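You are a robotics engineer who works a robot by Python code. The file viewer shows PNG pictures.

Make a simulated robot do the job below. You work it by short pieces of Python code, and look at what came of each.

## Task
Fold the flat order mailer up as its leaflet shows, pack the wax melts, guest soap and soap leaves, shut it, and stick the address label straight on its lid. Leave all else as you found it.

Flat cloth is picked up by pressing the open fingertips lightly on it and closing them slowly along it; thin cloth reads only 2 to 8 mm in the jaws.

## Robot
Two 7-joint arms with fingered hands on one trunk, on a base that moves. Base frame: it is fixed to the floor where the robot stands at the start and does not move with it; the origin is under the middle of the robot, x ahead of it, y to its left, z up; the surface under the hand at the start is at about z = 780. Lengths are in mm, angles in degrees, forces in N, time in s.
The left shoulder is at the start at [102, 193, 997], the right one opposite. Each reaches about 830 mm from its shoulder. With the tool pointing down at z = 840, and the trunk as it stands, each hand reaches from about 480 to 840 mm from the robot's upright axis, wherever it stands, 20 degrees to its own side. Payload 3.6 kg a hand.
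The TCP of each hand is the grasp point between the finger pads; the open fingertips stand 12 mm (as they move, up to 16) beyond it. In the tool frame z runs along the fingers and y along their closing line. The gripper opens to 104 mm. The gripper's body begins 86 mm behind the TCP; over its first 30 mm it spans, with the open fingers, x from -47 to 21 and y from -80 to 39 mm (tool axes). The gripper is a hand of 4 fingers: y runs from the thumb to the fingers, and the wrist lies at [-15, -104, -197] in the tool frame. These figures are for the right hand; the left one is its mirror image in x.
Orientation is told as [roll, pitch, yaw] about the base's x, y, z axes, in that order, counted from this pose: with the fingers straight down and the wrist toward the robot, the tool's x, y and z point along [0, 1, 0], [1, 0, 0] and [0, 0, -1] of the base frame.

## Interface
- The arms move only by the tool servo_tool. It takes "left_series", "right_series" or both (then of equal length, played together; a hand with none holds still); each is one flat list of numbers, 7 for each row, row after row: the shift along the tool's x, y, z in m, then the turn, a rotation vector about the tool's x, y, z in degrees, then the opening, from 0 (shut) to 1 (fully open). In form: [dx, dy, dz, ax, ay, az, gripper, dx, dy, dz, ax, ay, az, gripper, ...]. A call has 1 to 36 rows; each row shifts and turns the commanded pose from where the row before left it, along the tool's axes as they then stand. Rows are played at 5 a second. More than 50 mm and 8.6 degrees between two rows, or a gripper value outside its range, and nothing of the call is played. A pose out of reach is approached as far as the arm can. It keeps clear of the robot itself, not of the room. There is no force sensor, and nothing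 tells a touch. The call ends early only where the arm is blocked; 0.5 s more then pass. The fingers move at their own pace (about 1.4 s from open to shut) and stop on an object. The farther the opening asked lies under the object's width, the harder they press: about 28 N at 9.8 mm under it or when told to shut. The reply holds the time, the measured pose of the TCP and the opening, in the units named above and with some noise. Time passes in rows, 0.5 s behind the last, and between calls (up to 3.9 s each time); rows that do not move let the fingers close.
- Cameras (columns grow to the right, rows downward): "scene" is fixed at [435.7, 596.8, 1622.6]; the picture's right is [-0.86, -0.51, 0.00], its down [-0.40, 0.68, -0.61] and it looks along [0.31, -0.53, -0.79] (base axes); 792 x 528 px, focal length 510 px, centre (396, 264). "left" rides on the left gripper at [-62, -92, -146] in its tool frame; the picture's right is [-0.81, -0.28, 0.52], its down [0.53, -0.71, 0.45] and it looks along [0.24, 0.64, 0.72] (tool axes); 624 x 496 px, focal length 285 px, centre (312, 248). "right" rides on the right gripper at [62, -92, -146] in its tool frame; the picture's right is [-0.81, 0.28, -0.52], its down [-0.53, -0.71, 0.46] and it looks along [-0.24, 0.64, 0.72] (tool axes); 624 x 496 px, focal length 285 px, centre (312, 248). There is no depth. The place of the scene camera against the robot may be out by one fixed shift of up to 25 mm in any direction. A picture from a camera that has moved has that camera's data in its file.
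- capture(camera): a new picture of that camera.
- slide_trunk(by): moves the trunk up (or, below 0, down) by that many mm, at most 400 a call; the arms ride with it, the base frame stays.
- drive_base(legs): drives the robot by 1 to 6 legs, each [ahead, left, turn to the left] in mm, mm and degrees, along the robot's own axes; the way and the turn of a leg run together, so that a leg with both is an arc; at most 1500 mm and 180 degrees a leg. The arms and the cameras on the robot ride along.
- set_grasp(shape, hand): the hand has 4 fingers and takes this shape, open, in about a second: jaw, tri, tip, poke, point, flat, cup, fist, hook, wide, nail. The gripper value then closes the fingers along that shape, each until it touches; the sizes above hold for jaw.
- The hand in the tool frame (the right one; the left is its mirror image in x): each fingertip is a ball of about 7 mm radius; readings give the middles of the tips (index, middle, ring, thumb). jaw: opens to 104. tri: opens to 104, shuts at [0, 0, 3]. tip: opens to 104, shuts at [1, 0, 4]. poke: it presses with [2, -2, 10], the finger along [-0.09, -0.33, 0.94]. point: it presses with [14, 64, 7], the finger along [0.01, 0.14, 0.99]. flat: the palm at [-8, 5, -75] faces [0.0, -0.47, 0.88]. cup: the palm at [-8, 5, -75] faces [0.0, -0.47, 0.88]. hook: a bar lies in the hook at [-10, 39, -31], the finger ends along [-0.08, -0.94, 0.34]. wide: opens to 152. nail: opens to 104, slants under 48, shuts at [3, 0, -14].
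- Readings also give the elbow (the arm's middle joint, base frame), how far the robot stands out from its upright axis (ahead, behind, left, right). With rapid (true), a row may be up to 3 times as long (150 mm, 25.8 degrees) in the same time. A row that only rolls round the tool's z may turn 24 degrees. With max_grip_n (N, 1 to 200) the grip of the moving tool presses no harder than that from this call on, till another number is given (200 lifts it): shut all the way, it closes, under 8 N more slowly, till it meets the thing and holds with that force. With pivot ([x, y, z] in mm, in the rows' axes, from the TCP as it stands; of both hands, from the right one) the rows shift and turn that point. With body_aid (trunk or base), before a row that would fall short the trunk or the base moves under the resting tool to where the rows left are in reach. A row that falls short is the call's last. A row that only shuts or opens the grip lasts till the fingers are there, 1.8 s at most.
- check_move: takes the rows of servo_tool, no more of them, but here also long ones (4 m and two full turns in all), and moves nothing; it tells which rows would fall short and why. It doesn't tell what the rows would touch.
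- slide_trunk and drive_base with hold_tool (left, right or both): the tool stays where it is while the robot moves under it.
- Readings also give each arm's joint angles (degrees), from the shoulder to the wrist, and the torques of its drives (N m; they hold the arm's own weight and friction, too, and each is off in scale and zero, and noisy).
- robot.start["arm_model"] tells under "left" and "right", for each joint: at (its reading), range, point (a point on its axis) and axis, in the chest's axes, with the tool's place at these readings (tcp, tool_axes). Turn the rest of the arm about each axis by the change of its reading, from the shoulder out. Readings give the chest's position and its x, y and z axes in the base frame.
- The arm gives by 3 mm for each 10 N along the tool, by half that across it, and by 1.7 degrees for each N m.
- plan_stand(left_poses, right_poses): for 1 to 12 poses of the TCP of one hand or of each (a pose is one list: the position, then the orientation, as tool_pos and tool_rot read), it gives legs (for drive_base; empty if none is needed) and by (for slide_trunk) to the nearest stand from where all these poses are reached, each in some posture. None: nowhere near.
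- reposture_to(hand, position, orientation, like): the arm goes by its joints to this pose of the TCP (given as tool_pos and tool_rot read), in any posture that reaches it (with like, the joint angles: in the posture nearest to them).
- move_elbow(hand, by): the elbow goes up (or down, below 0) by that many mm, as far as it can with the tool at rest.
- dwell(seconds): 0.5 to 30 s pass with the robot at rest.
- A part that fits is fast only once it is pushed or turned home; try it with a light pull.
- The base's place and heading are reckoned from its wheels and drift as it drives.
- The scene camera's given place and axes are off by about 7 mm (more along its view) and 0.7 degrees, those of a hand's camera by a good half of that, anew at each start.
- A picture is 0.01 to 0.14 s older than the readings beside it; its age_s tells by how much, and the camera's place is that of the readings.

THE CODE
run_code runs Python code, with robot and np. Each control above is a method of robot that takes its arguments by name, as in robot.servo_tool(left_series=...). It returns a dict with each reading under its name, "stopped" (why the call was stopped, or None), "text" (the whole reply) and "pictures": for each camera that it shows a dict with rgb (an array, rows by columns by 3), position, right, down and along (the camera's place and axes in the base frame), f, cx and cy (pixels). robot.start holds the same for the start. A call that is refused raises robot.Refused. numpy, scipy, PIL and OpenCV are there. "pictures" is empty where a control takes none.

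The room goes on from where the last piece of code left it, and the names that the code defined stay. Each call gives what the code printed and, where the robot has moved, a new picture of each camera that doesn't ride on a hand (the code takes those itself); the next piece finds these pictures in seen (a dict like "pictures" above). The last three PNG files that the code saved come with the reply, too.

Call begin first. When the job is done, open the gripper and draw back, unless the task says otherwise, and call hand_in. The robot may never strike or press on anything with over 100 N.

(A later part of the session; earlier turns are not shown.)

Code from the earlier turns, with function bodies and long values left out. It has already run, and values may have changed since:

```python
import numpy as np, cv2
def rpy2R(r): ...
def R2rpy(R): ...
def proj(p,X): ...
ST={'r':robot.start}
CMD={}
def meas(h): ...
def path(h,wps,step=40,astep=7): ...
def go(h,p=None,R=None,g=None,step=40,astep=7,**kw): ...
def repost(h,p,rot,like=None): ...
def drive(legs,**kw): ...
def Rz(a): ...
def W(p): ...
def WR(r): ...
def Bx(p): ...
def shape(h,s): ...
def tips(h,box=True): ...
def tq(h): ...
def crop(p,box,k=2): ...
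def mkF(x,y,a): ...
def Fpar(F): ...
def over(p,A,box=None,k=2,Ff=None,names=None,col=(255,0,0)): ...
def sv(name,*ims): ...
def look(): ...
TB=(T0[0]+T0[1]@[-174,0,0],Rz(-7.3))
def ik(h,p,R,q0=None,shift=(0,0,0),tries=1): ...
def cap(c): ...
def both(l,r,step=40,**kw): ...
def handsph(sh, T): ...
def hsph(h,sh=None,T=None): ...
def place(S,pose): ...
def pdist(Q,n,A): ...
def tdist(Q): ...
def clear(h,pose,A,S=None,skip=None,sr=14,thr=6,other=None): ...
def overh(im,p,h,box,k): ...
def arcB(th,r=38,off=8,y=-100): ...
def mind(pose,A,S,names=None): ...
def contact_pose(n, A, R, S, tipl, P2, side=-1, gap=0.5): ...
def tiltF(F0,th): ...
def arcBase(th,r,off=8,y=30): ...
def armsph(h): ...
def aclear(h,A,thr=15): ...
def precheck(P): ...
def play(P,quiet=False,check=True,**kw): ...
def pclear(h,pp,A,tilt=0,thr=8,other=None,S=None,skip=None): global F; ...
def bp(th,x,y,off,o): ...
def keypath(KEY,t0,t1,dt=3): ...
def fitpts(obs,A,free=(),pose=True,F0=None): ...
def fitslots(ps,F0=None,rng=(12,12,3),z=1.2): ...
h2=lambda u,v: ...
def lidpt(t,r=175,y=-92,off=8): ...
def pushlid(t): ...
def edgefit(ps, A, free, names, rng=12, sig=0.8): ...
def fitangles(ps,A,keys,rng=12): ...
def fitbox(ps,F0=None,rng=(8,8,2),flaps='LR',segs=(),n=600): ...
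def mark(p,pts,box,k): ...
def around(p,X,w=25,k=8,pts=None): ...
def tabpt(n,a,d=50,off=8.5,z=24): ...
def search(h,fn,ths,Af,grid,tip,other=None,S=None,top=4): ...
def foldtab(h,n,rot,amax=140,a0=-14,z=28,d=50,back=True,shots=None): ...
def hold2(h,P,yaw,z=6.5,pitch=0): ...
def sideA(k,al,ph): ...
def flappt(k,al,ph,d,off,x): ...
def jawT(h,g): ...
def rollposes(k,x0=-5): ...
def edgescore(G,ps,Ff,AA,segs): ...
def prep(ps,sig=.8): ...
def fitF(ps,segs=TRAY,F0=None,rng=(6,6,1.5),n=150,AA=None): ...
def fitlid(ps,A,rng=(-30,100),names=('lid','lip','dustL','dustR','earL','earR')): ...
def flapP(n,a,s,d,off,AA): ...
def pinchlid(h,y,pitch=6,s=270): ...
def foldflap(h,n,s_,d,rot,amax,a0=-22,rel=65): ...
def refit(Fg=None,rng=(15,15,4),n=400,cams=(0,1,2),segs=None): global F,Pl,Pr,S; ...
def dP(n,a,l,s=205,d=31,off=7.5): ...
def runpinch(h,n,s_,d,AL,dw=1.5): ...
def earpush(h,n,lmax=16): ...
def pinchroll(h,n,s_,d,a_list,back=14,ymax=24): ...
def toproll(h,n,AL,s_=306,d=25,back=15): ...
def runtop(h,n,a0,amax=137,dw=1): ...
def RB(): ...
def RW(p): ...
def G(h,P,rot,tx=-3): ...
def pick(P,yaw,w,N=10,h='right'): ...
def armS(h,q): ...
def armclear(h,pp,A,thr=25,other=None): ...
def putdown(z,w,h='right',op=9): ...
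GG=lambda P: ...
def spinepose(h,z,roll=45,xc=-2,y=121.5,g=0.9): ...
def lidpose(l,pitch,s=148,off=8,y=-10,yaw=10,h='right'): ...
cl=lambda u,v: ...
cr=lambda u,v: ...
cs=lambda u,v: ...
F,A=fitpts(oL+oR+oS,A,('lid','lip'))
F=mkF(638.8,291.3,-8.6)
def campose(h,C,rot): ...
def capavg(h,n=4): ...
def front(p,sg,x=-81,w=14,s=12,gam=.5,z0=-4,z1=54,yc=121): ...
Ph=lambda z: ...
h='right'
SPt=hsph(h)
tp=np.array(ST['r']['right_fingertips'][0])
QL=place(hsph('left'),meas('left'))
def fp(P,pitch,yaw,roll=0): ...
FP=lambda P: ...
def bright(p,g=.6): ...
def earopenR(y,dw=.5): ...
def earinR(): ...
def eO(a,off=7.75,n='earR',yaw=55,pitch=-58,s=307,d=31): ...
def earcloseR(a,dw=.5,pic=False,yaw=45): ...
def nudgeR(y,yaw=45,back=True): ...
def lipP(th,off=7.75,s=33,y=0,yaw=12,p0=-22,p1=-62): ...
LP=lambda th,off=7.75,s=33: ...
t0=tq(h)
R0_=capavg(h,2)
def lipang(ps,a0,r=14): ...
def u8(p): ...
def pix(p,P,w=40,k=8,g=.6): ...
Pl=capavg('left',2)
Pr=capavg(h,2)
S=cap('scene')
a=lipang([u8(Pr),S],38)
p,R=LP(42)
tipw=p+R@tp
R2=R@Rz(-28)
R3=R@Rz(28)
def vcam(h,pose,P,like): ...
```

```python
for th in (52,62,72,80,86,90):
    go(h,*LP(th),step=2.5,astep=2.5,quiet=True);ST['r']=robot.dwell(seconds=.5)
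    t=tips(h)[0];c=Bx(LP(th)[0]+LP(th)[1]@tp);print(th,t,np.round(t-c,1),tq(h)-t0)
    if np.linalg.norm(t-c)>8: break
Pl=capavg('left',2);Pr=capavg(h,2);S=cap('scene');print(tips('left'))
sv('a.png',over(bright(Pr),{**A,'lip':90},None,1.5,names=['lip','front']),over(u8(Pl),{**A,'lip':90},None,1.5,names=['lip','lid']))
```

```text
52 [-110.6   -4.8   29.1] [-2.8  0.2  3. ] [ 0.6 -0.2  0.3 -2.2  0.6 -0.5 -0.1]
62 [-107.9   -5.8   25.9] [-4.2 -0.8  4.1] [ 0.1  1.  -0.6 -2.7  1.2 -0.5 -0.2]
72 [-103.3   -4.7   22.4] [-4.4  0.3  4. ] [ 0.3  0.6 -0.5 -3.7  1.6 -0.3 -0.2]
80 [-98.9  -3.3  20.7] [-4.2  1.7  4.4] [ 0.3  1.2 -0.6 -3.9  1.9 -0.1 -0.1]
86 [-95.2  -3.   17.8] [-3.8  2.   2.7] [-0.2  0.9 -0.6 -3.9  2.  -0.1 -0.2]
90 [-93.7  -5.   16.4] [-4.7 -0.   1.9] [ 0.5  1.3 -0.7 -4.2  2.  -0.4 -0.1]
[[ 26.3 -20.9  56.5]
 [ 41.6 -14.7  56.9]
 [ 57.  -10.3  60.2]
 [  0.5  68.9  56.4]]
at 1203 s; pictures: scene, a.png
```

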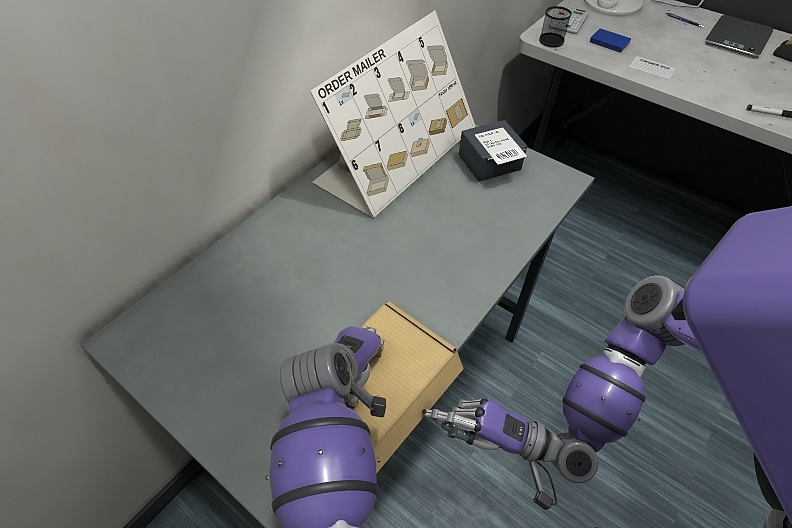

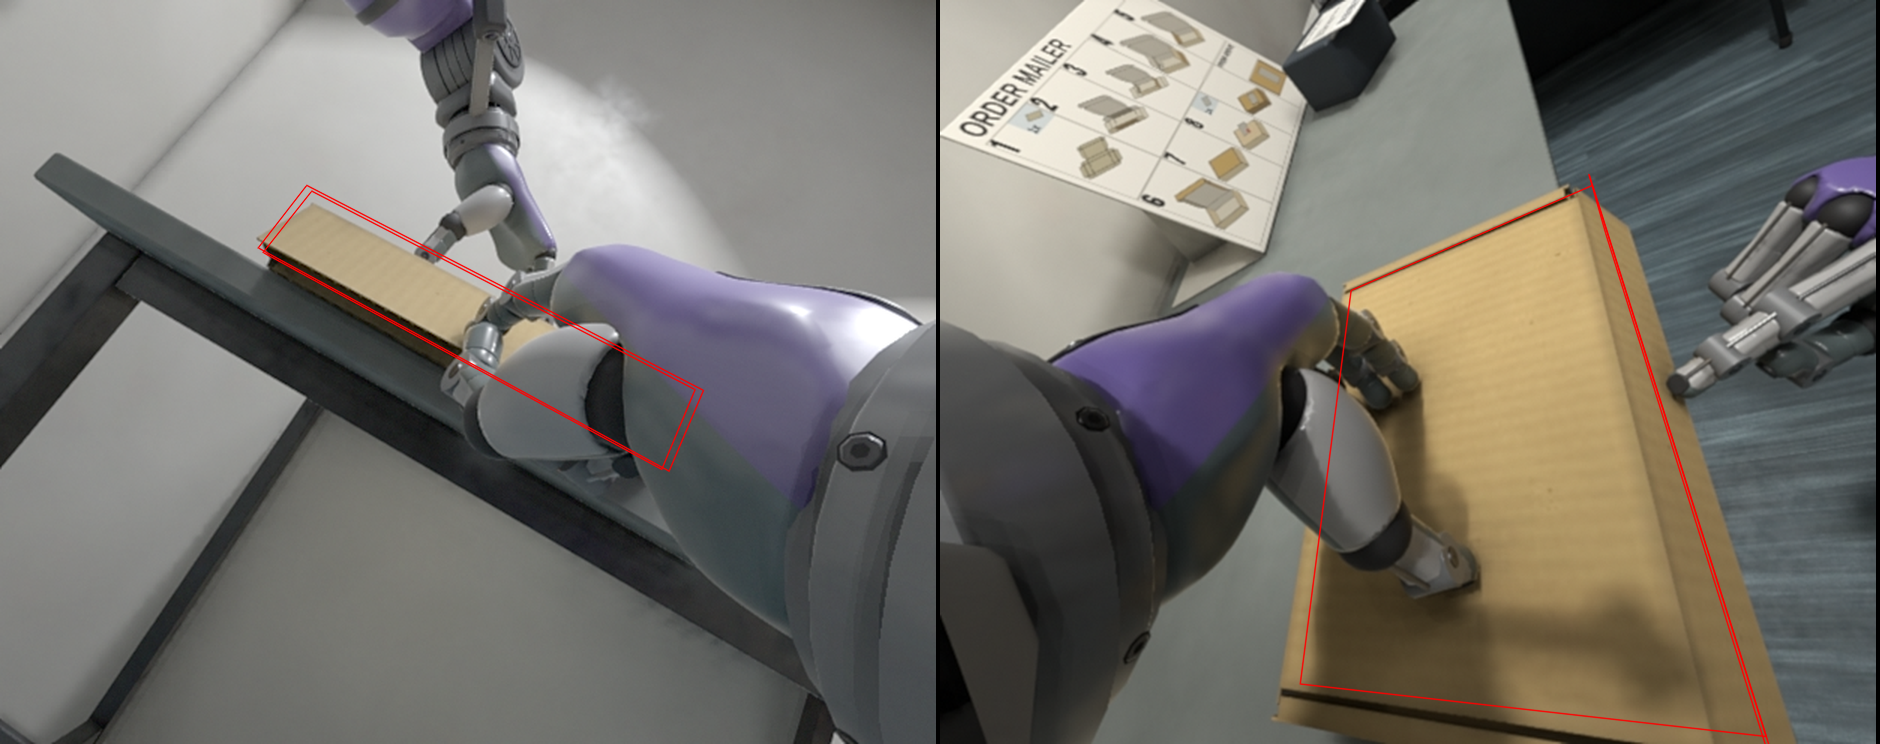

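```python
tl=tq('left');go('left',CMD['left'][0]-[0,0,5.5],step=2,quiet=True);ST['r']=robot.dwell(seconds=.5);print(tips('left'),tq('left')-tl,ST['r']['left_fingertips'])
S,Pl,Pr=look()
SHUT=[('base',(-77,124.3*s,48),(77,124.3*s,48)) for s in (1,-1)]+[('base',(-77,116.2*s,48),(77,116.2*s,48)) for s in (1,-1)]+[('base',(81,-112,49),(81,112,49)),('lip',(289,-121,-.8),(289,121,-.8)),('lip',(335,-121,-.8),(335,121,-.8)),('base',(-80,124.3,-.8),(80,124.3,-.8))]
best=[]
for a in (55,60,65,70):
    G_=fitF([Pl,S,Pr],SHUT,F0=(F[0]+F[1]@[10,0,0],F[1]),rng=(6,4,1.5),n=120,AA={**A,'lip':a});best.append(G_)
sv('a.png',over(Pl,{**A,'lip':65},(200,60,624,496),2,Ff=best[2],names=['lip','lid','spL','spR']),over(bright(Pr),{**A,'lip':65},(120,80,480,360),2.6,Ff=best[2],names=['lip','front']))
```

```text
[[ 26.  -23.   56.2]
 [ 41.6 -15.7  56.5]
 [ 56.7 -12.5  60. ]
 [ -0.3  66.4  56.6]] [-4.2  1.8 -4.1 -1.  -0.6 -0.2 -0.1] [[-6.2, 46.2, 4.2], [10.9, 44.7, 4.1], [26.3, 46.9, 0.8], [-0.2, -46.8, 2.7]]
tray [649.9 289.8  -9.7] -183
tray [651.8 289.4  -9.9] -204
tray [649.7 289.8  -9.7] -223
tray [649.6 289.8  -9.8] -199
at 1204 s; pictures: scene, a.png
```

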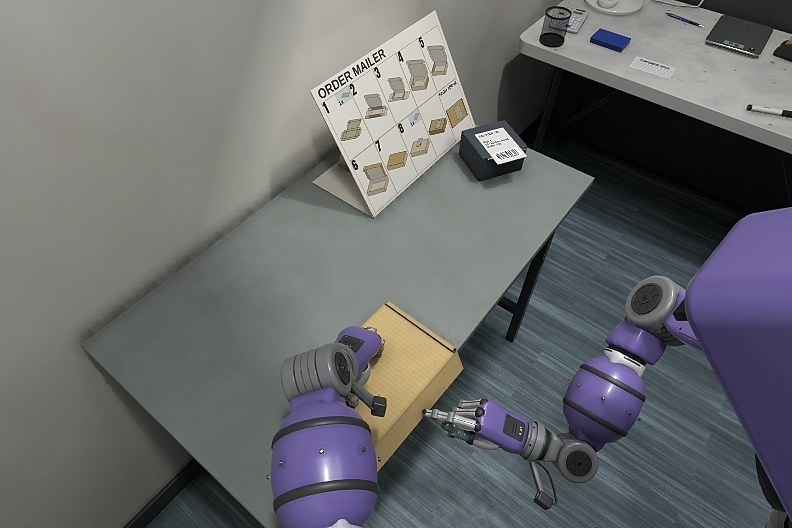

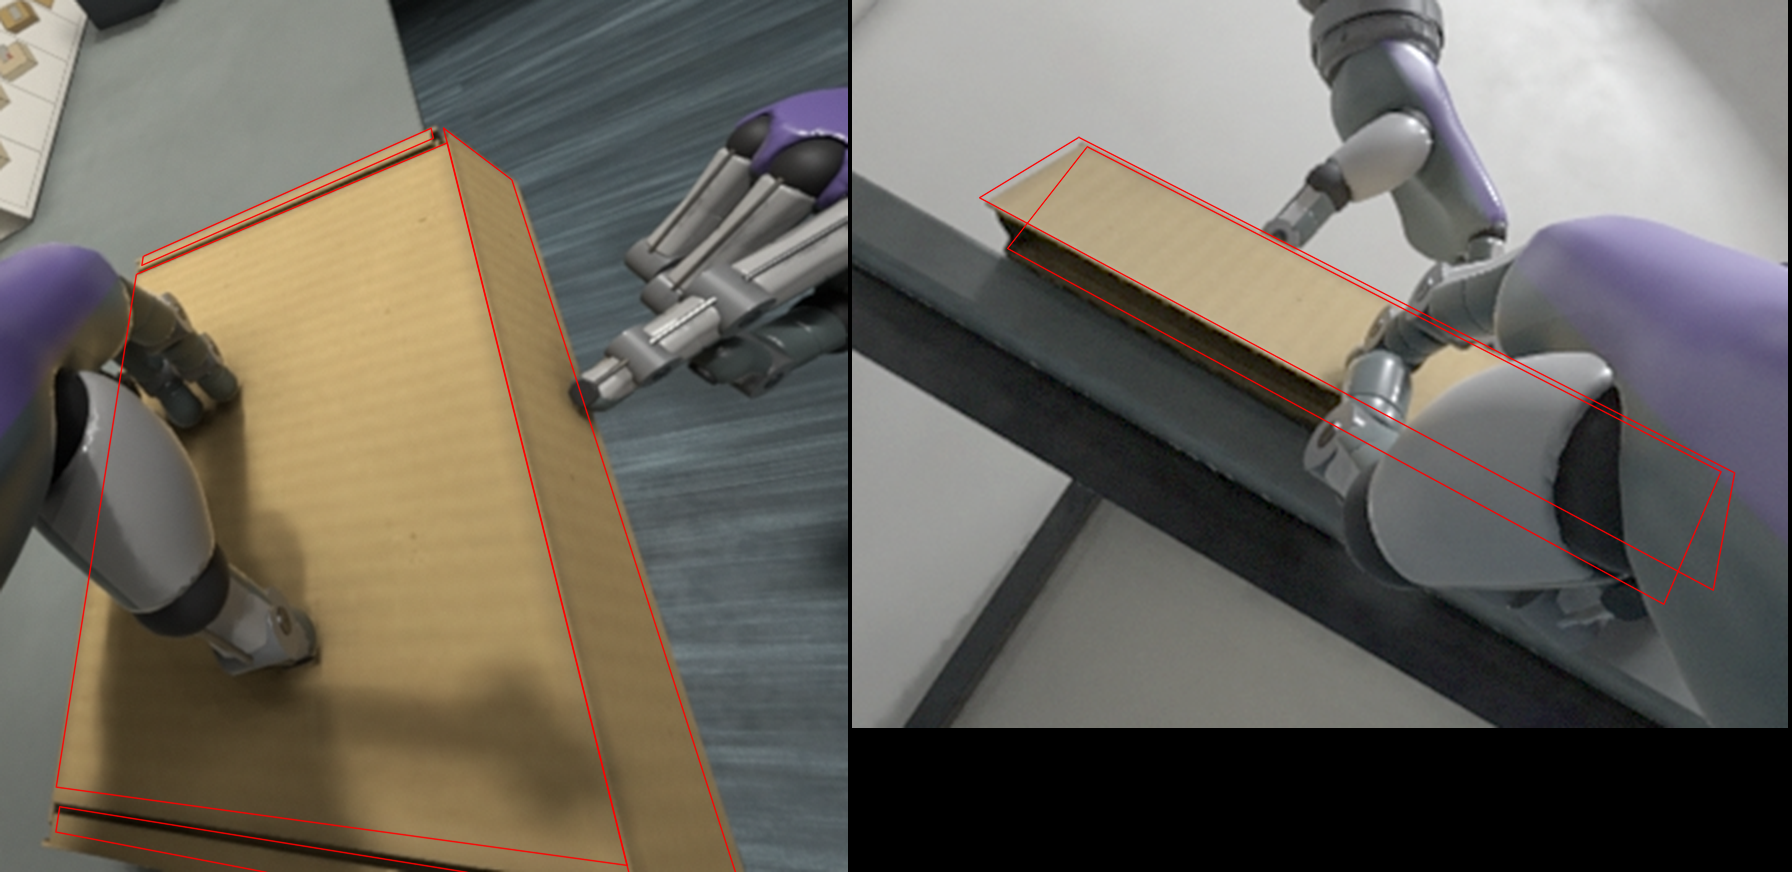

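```python
F=best[2];A['lip']=64;c0=Bx(CMD[h][0]+CMD[h][1]@tp);print(c0,tips(h)[0]);Rk=CMD[h][1].copy()
def tipto(P): return W(P)-Rk@tp,Rk
for x in (-96,-93,-90,-87,-84,-82):
    go(h,*tipto([x,c0[1],13.0]),step=1.5,quiet=True);ST['r']=robot.dwell(seconds=.5)
    t=tips(h)[0];Pl=cap('left');S=cap('scene')
    print(x,t,tq(h)-t0,tips('left')[3],proj(Pl,W([0,0,48])).round(0))
    if x-t[0]>9: break
Pl=capavg('left',2);Pr=capavg(h,2)
G_=fitF([u8(Pl),S],SHUT[:6]+SHUT[7:],F0=F,rng=(6,4,1.5),n=120,AA={**A,'lip':88})
sv('a.png',over(u8(Pl),{**A,'lip':90},(200,60,624,496),2,names=['lip','lid','spL','spR']),over(bright(Pr),{**A,'lip':90},(120,80,480,360),2.6,names=['lip','front']))
```

```text
[-99.9  -7.1  14.4] [-104.5   -6.9   16.2]
-96 [-99.6  -7.   13.9] [ 1.6  0.9  0.8 -3.6  1.7 -0.7 -0.1] [-11.8  67.2  55.6] [333. 277.]
-93 [-99.2  -7.3  17. ] [ 0.9  1.5 -0.  -4.3  2.  -0.5 -0.1] [-12.4  67.6  57. ] [335. 274.]
-90 [-95.2  -8.7  13.5] [ 2.4 -0.5  1.  -3.3  1.4 -0.5 -0.1] [-11.2  67.2  55. ] [334. 277.]
-87 [-91.4  -6.6  13.1] [ 2.7 -0.1  2.4 -3.2  0.9 -0.8 -0.1] [-10.4  67.7  56.5] [334. 277.]
-84 [-89.2  -7.   13.7] [ 3.3  0.2  2.4 -2.8  0.7 -1.1 -0. ] [-10.1  67.6  56.4] [335. 277.]
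-82 [-87.   -8.   14.9] [ 4.1 -0.6  3.4 -3.5  0.7 -1.2  0. ] [-11.7  66.1  56.4] [336. 278.]
tray [652.6 288.5  -9.2] -156
at 1213 s; pictures: scene, a.png
```

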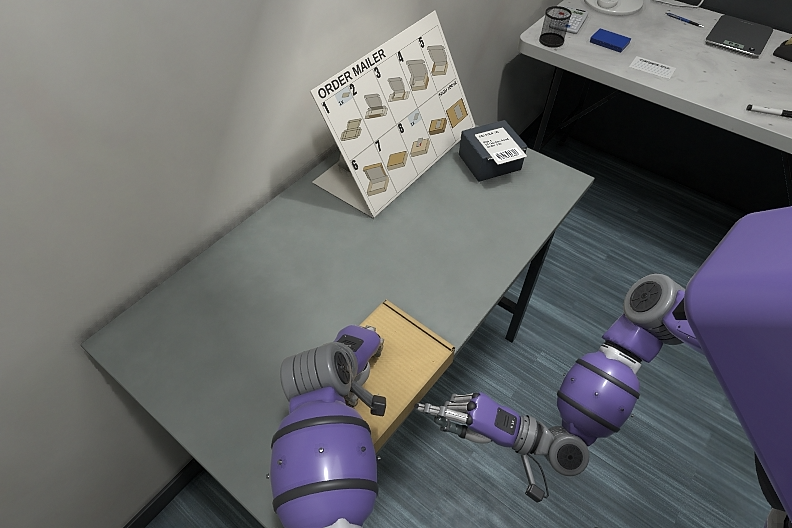

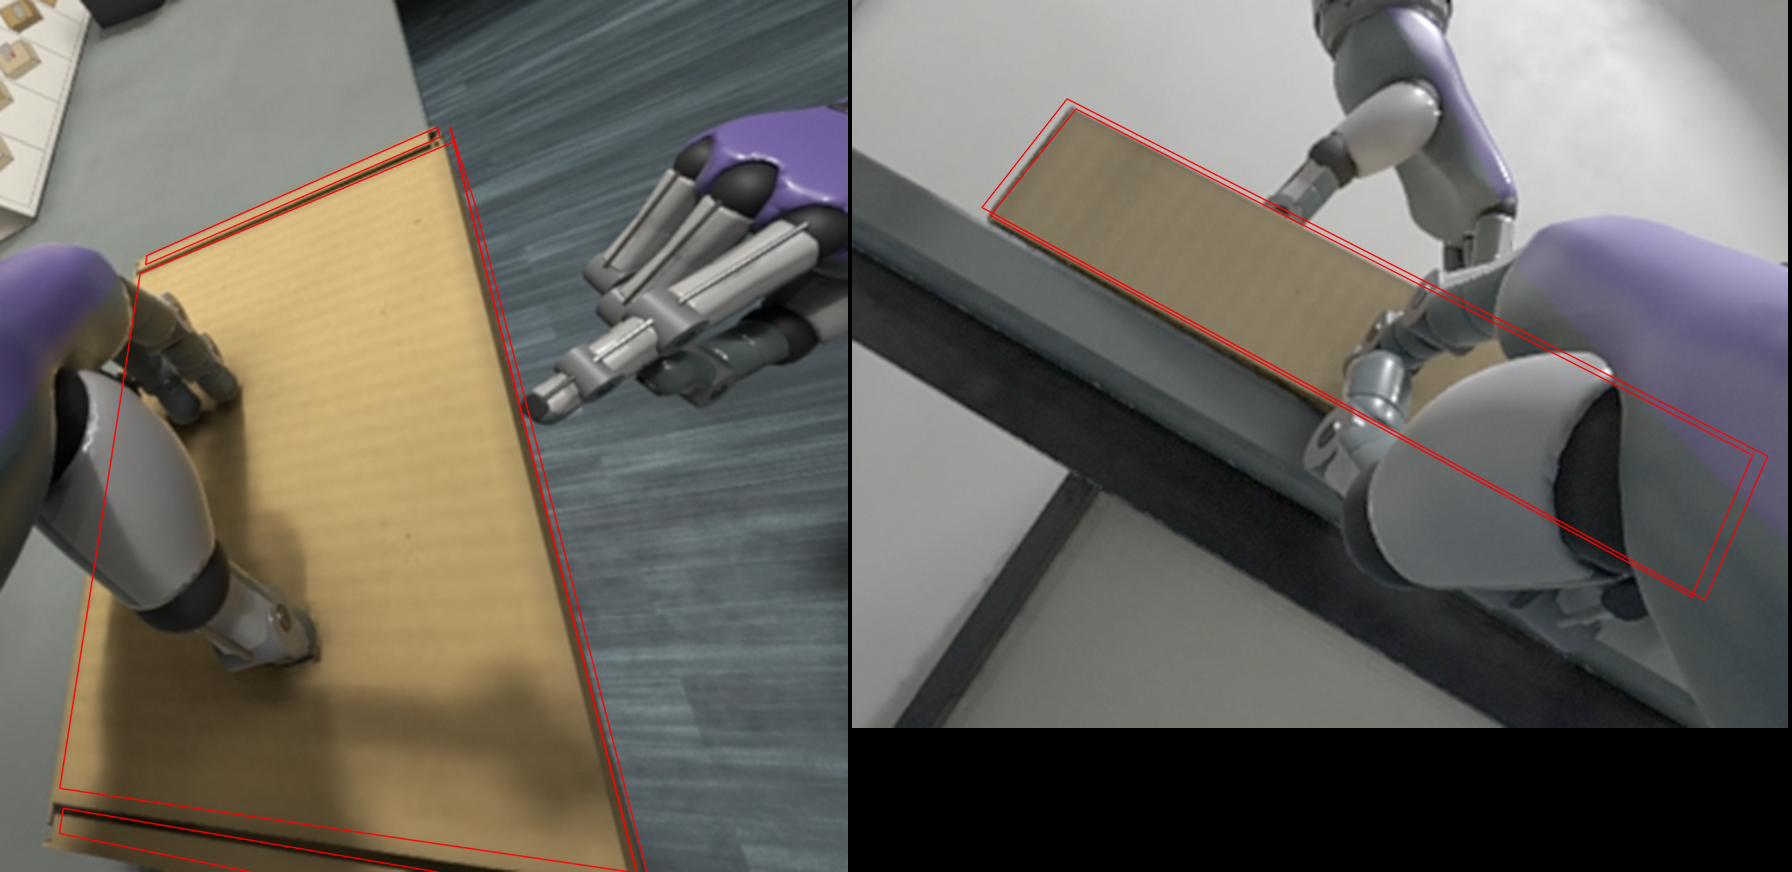

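```python
for x in (-80,-78):
    go(h,*tipto([x,c0[1],13.0]),step=1,quiet=True);ST['r']=robot.dwell(seconds=.5);print(x,tips(h)[0],tq(h)-t0)
ST['r']=robot.dwell(seconds=12);print(tips(h)[0],tq(h)-t0);La=capavg('left',3)
go(h,*tipto([-92,c0[1],13.0]),step=2,quiet=True);go(h,*tipto([-112,c0[1],16.0]),step=4,quiet=True);ST['r']=robot.dwell(seconds=1.5);print(tips(h)[0],tq(h)-t0)
Lb=capavg('left',3);Pr=capavg(h,2)
bx=(380,100,560,496);sv('a.png',crop(u8(La),bx,2.2),crop(u8(Lb),bx,2.2),crop(bright(Pr),(120,80,480,360),2.6))
```

```text
-80 [-84.5  -7.4  14.5] [ 4.1 -0.7  3.6 -3.3  0.4 -1.1  0.1]
-78 [-82.6  -9.1  14.7] [ 4.4 -0.1  3.4 -4.2  0.8 -1.   0. ]
[-82.9  -8.6  15.3] [ 3.2 -0.4  2.4 -3.4  0.8 -0.9 -0. ]
[-112.1   -6.9   18.2] [ 0.4 -0.6 -0.3 -1.2  0.2 -0.5 -0. ]
at 1234 s; pictures: scene, a.png
```

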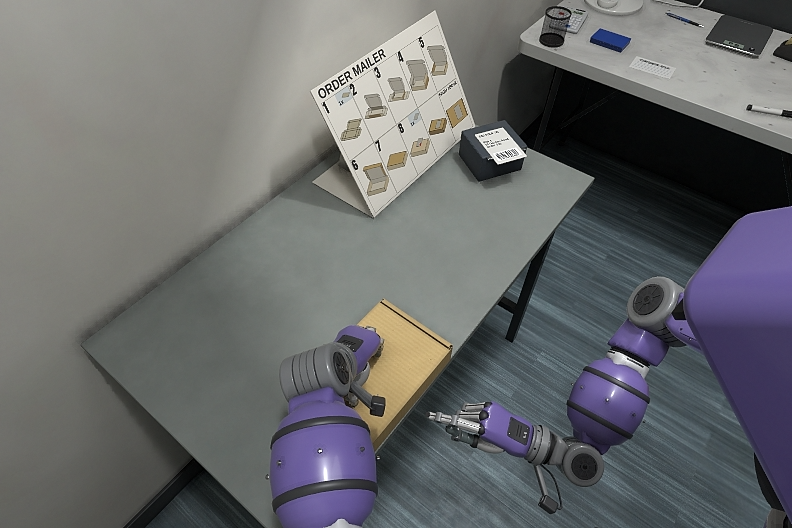

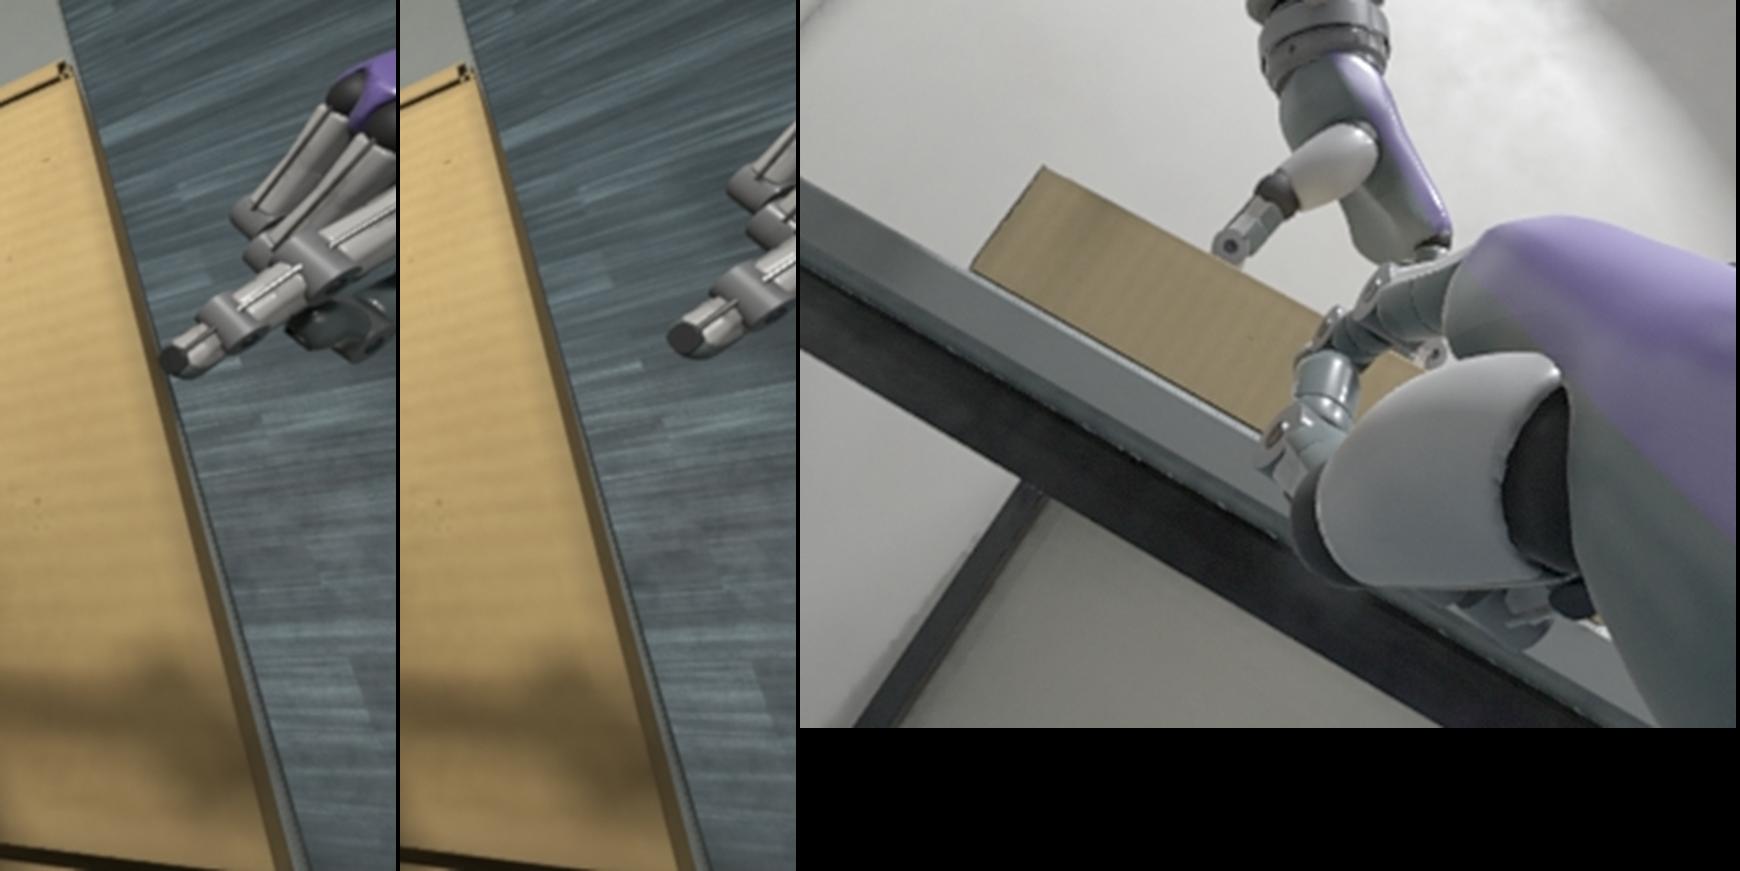

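```python
p=CMD['left'][0];play({'left':path('left',[(p+[0,0,16],None,None,3),(p+[0,0,60],None,None,15)])},quiet=True)
A.update(lip=90.,earL=90.,earR=90.)
go('right',*fp((-130,-120,70),-55,20),step=25,quiet=True)
go('left',W([-10,190,120]),WR([0,-10,-50]),quiet=True);robot.dwell(seconds=2)
S,Pl,Pr=look();SH2=SHUT[:6]+SHUT[7:]+[('lip',(335,-121,-.8),(335,121,-.8)),('base',(-80,-124.3,-.8),(80,-124.3,-.8))]
Fs=[Fpar(fitF([v],SH2,F0=(F[0]+F[1]@[7,0,0],F[1]),rng=(8,6,2),n=250)) for v in (Pl,S,Pr)]
F=mkF(*Fs[0]);print(TB[1].T@(F[0]-TB[0]))
sv('a.png',over(Pl,A,None,1.5,names=['lip','lid','sideL','sideR']),over(Pr,A,None,1.5,names=['lip','lid','sideL','sideR']))
```

```text
tray [656.4 289.9  -8.7] -122
tray [656.1 288.9  -8.5] -136
tray [654.3 280.7  -7. ] -102
[ 84.9 -10.8   0. ]
at 1242 s; pictures: scene, a.png
```

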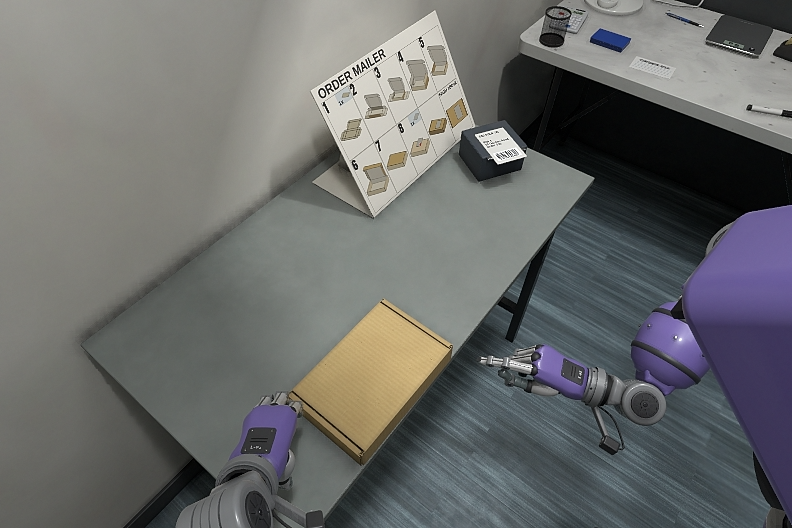

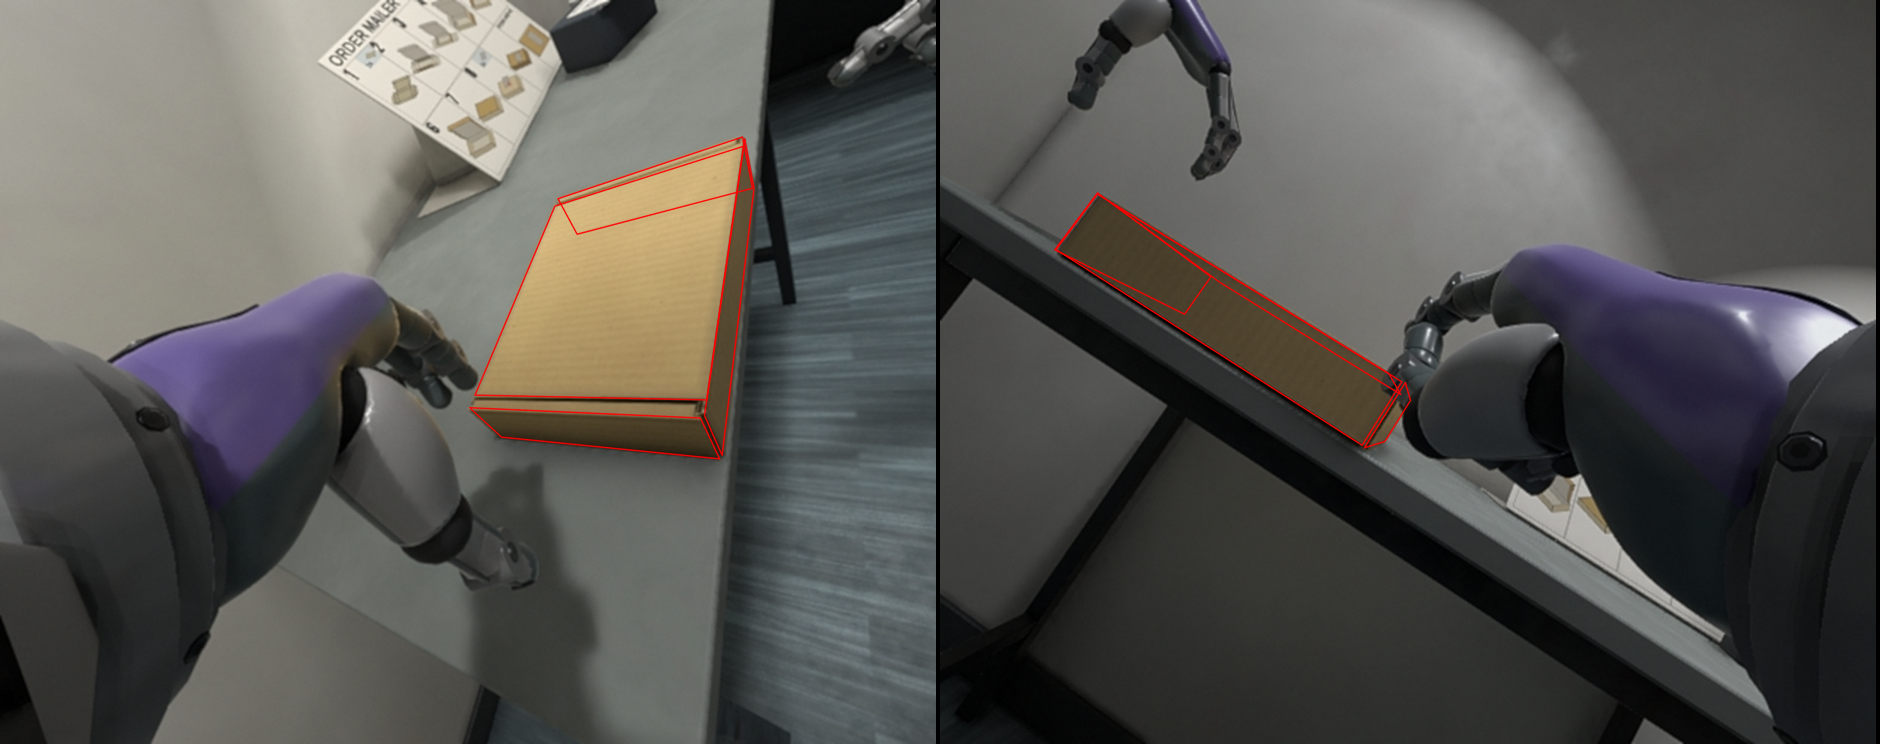

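```python
h='right'
go(h,*fp((-110,-210,110),-40,30),step=25,quiet=True);shape(h,'jaw')
go(h,W([-10,-200,80]),WR([0,-15,70]),1.0,step=25,quiet=True);robot.dwell(seconds=.5);Pr=capavg(h,3);Pl=capavg('left',3)
sv('a.png',crop(bright(Pr,.8),(0,0,624,496),1.3),pix(Pr,[-75,-124,25],45,7,.8),pix(Pl,[-75,124,25],32,7,.8))
```

```text
at 1249 s; pictures: scene, a.png
```

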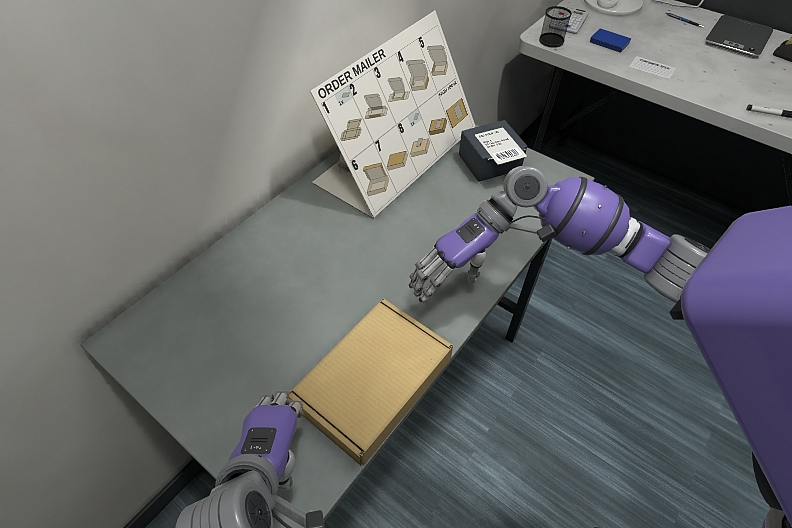

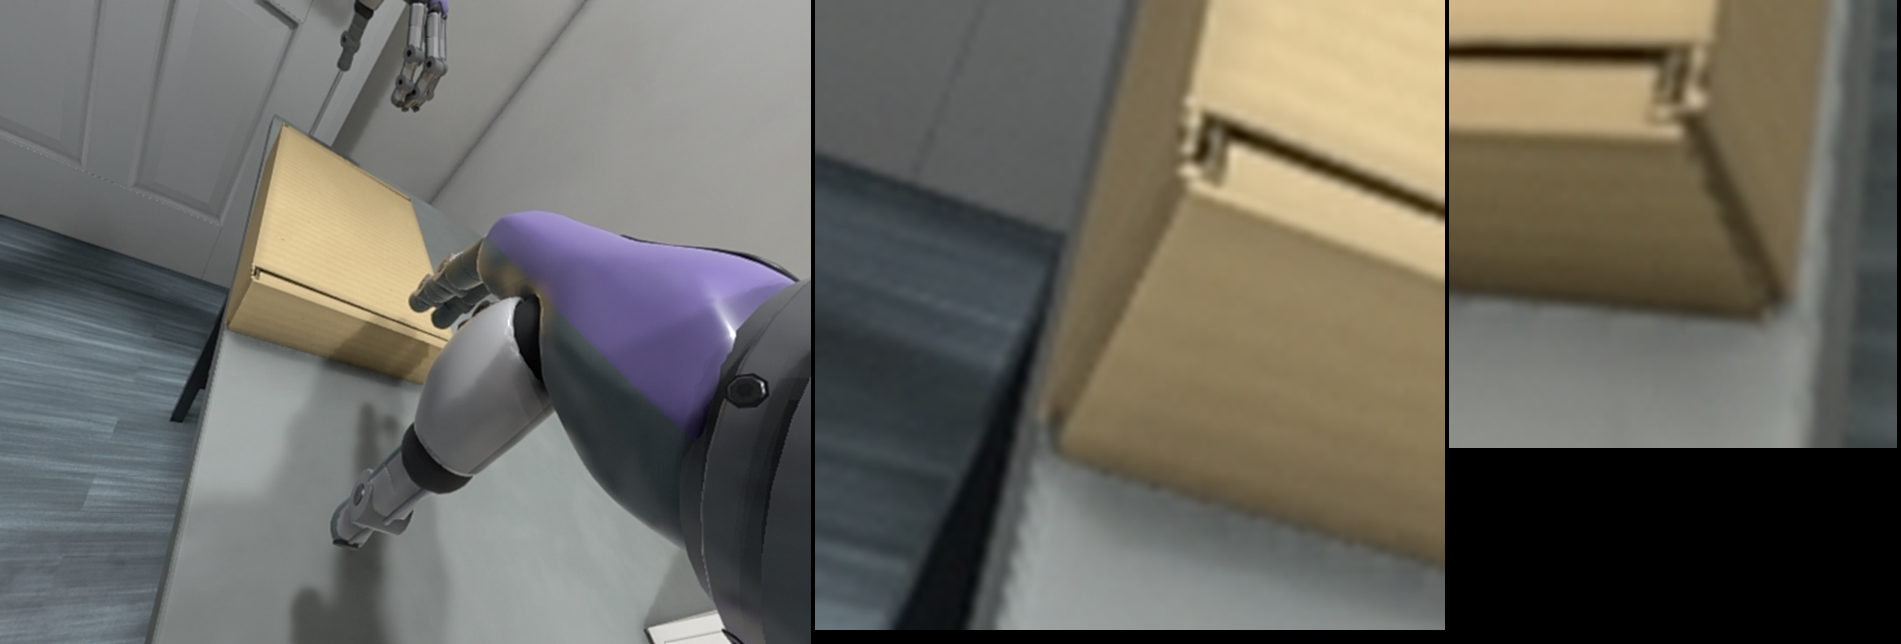

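```python
FB=F
both([(RW([450,300,980]),rpy2R([0,0,-30]),1.0)],[(RW([480,-250,990]),rpy2R([0,0,10]),1.0)],step=30,quiet=True)
drive([[0,-390,0]])
go('right',np.array([600,-330,960.]),rpy2R([0,-15,-20]));robot.dwell(seconds=.5)
S,Pl,Pr=look()
sv('a.png',crop(Pr,(0,0,624,496),1.5),crop(Pl,(0,0,624,496),1.5))
```

```text
Traceback (most recent call last):
  File "code192", line 2, in <module>
    both([(RW([450,300,980]),rpy2R([0,0,-30]),1.0)],[(RW([480,-250,990]),rpy2R([0,0,10]),1.0)],step=30,quiet=True)
    ~~~~^^^^^^^^^^^^^^^^^^^^^^^^^^^^^^^^^^^^^^^^^^^^^^^^^^^^^^^^^^^^^^^^^^^^^^^^^^^^^^^^^^^^^^^^^^^^^^^^^^^^^^^^^^
  File "code27", line 7, in both
    return play({'left':a,'right':b},**kw)
  File "code49", line 14, in play
    if 'every row is in reach' not in t or 'short' in t: raise RuntimeError('PRECHECK: '+' | '.join(l for l in t.split('\n') if 'fingertips at' not in l))
                                                         ^^^^^^^^^^^^^^^^^^^^^^^^^^^^^^^^^^^^^^^^^^^^^^^^^^^^^^^^^^^^^^^^^^^^^^^^^^^^^^^^^^^^^^^^^^^^^^^^^
RuntimeError: PRECHECK: right hand would fall short: row 6, 7, 8 (row 6: joint 6, 7 at its end (1 is at the shoulder); short by 7.0 mm and 2.0 degrees; another posture of the arm reaches the last pose; with body_aid the robot looks for a place from which the rows are in reach)
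at 1251 s; pictures: scene
```

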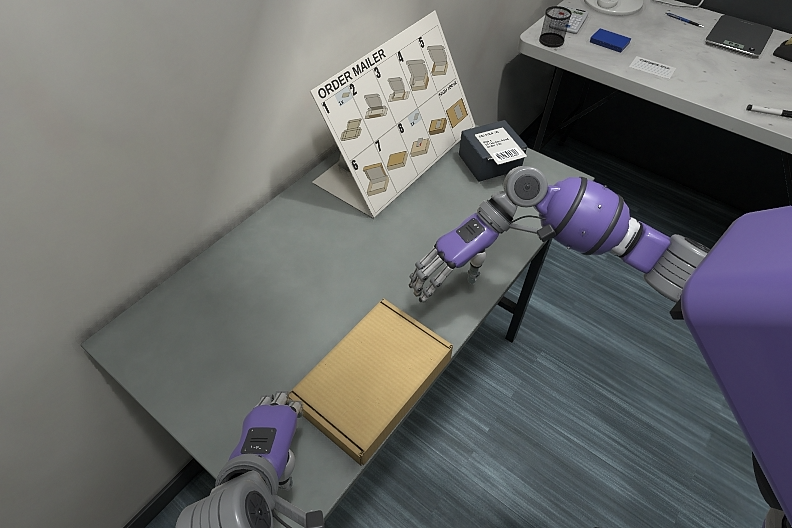

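```python
print(ST['r']['right_joint angles'],ST['r']['left_joint angles'])
go('left',RW([450,300,980]),rpy2R([0,0,-30]),1.0,step=30)
go('right',CMD['right'][0]+[-30,-60,70],step=30)
```

```text
[84.5, 44.7, -35.2, 76.0, -81.2, 73.6, 125.6] [110.3, 53.0, -73.1, 87.1, 101.2, -52.7, -27.0]
left pos [522.7 614.1 984.5] rot [  0.1  -0.5 -30. ] w 99.2 err [-0.5  1.5  4.5] aerr [-0.2 -0.5  0. ] q [118.6  86.4 -66.9 123.8  90.6 -69.3  15.4]
right pos [586.6  34.2 928.7] rot [  0.2 -15.2  61.5] w 95.0 err [ 0.3  0.5 -1.3] aerr [0.3 0.1 0.2] q [ 88.9  52.5 -31.3  76.3 -75.1  82.6 125.9]
at 1257 s; pictures: scene
```

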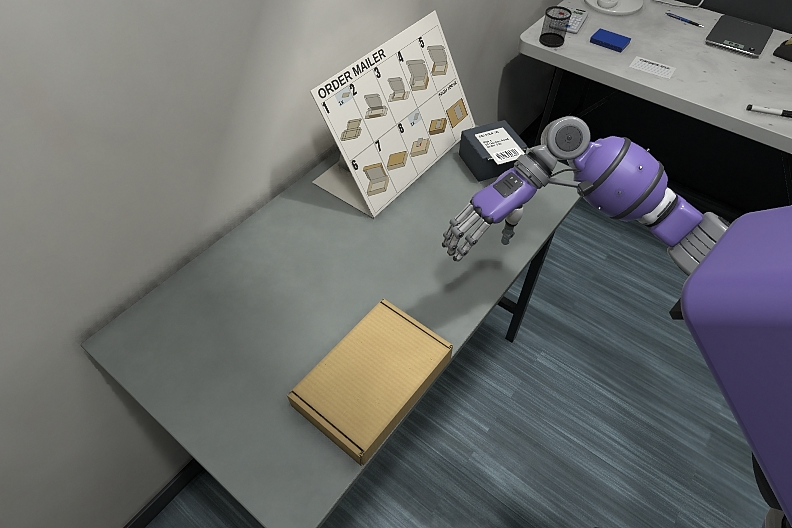

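```python
go('right',np.array([540,10,985.]),step=30)
repost('right',np.array([530,20,985.]),[0,0,20],like=[105,60,-60,115,75,-70,25])
drive([[0,-390,0]])
go('right',np.array([600,-330,960.]),rpy2R([0,-15,-20]));robot.dwell(seconds=.5)
S,Pl,Pr=look()
sv('a.png',crop(Pr,(0,0,624,496),1.5),crop(Pl,(0,0,624,496),1.5))
```

```text
right pos [539.1  10.2 985.5] rot [  0.1 -15.1  61.5] w 95.0 err [-0.9  0.2  0.5] aerr [0.1 0.  0.2] q [ 89.   61.1 -27.   83.8 -68.9  86.8 130.7]
right pos [530.4  19.9 984.8] rot [-0.2 -0.1 20.1] w 95.0 err [ 0.4 -0.1 -0.2] aerr [-0.2 -0.2  0.1] q [105.3  71.5 -50.9 107.9  85.9 -75.9   8. ]
[-2.9, -17.9, -7.1] None
left pos [483.3 217.9 983.8] rot [  0.   -0.4 -31.1] w 99.1 err [0. 0. 0.] aerr [0. 0. 0.] q [118.7  86.1 -66.8 123.7  90.6 -69.5  15.4]
right pos [ 479.6 -376.2  984.7] rot [-0.1 -0.2 19. ] w 95.0 err [0. 0. 0.] aerr [0. 0. 0.] q [105.3  71.5 -50.9 107.9  85.9 -75.8   8. ]
right pos [ 597.6 -329.2  960.7] rot [ -0.1 -14.9 -19.8] w 95.0 err [-2.4  0.8  0.7] aerr [-0.1  0.1  0.2] q [105.3  49.8 -59.9 106.6  37.3 -83.5  59.9]
at 1272 s; pictures: scene, a.png
```

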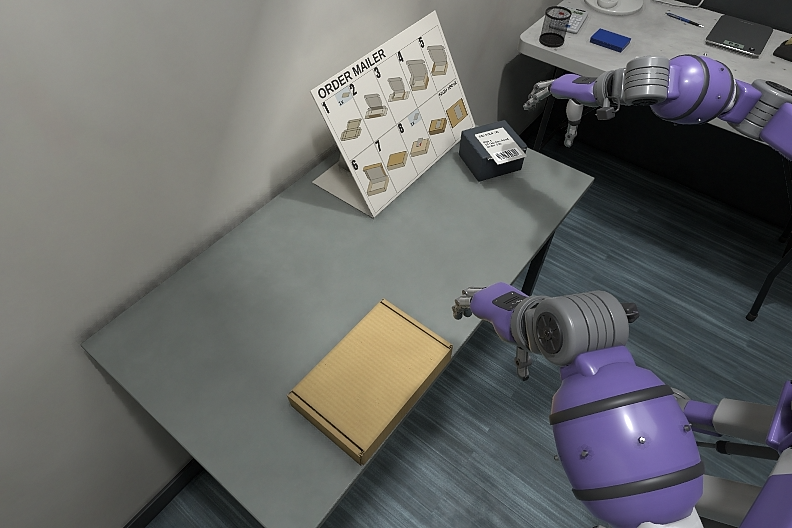

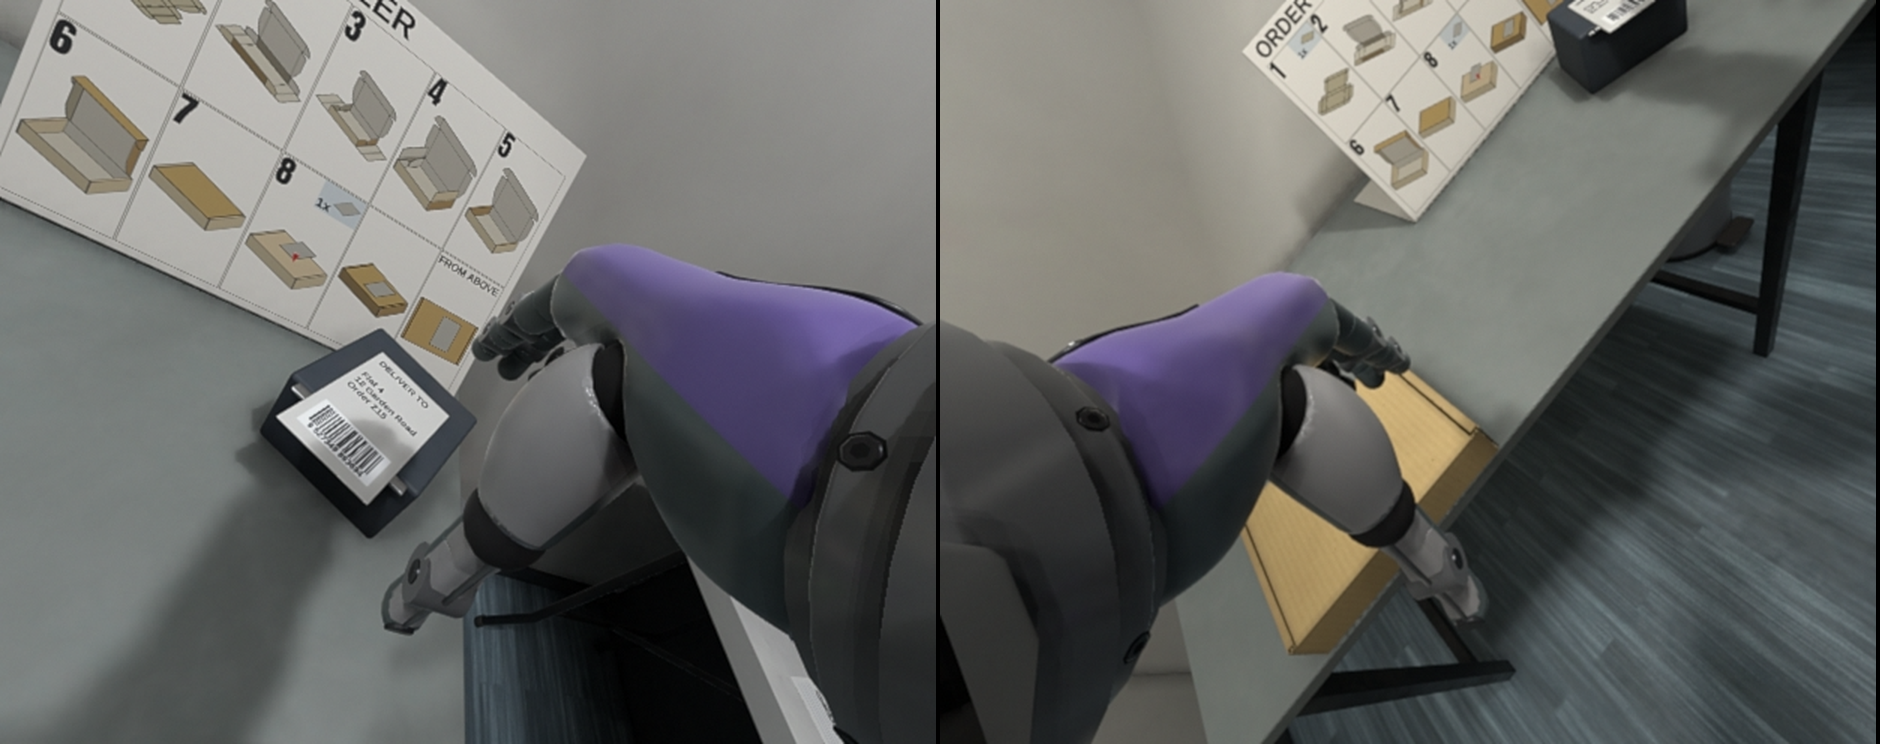

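```python
h='right';U=[capavg(h,2)]
for p,r in [((690,-400,935),(0,-15,-20)),((640,-440,900),(0,-40,-30)),((660,-440,900),(0,-20,25))]:
    go(h,np.array(p,float),rpy2R(r),step=25,quiet=True);robot.dwell(seconds=.5);U.append(capavg(h,2));print(np.round(U[-1]['position']))
U=[u8(u) for u in U]
sv('a.png',crop(U[1],(0,0,624,496),1.5),crop(U[2],(0,0,624,496),1.5));sv('b.png',crop(U[3],(0,0,624,496),1.5),crop(U[0],(160,200,330,370),4.4))
```

```text
[ 592. -306. 1051.]
[ 528. -311.  952.]
[ 515. -446. 1006.]
at 1281 s; pictures: scene, a.png, b.png
```

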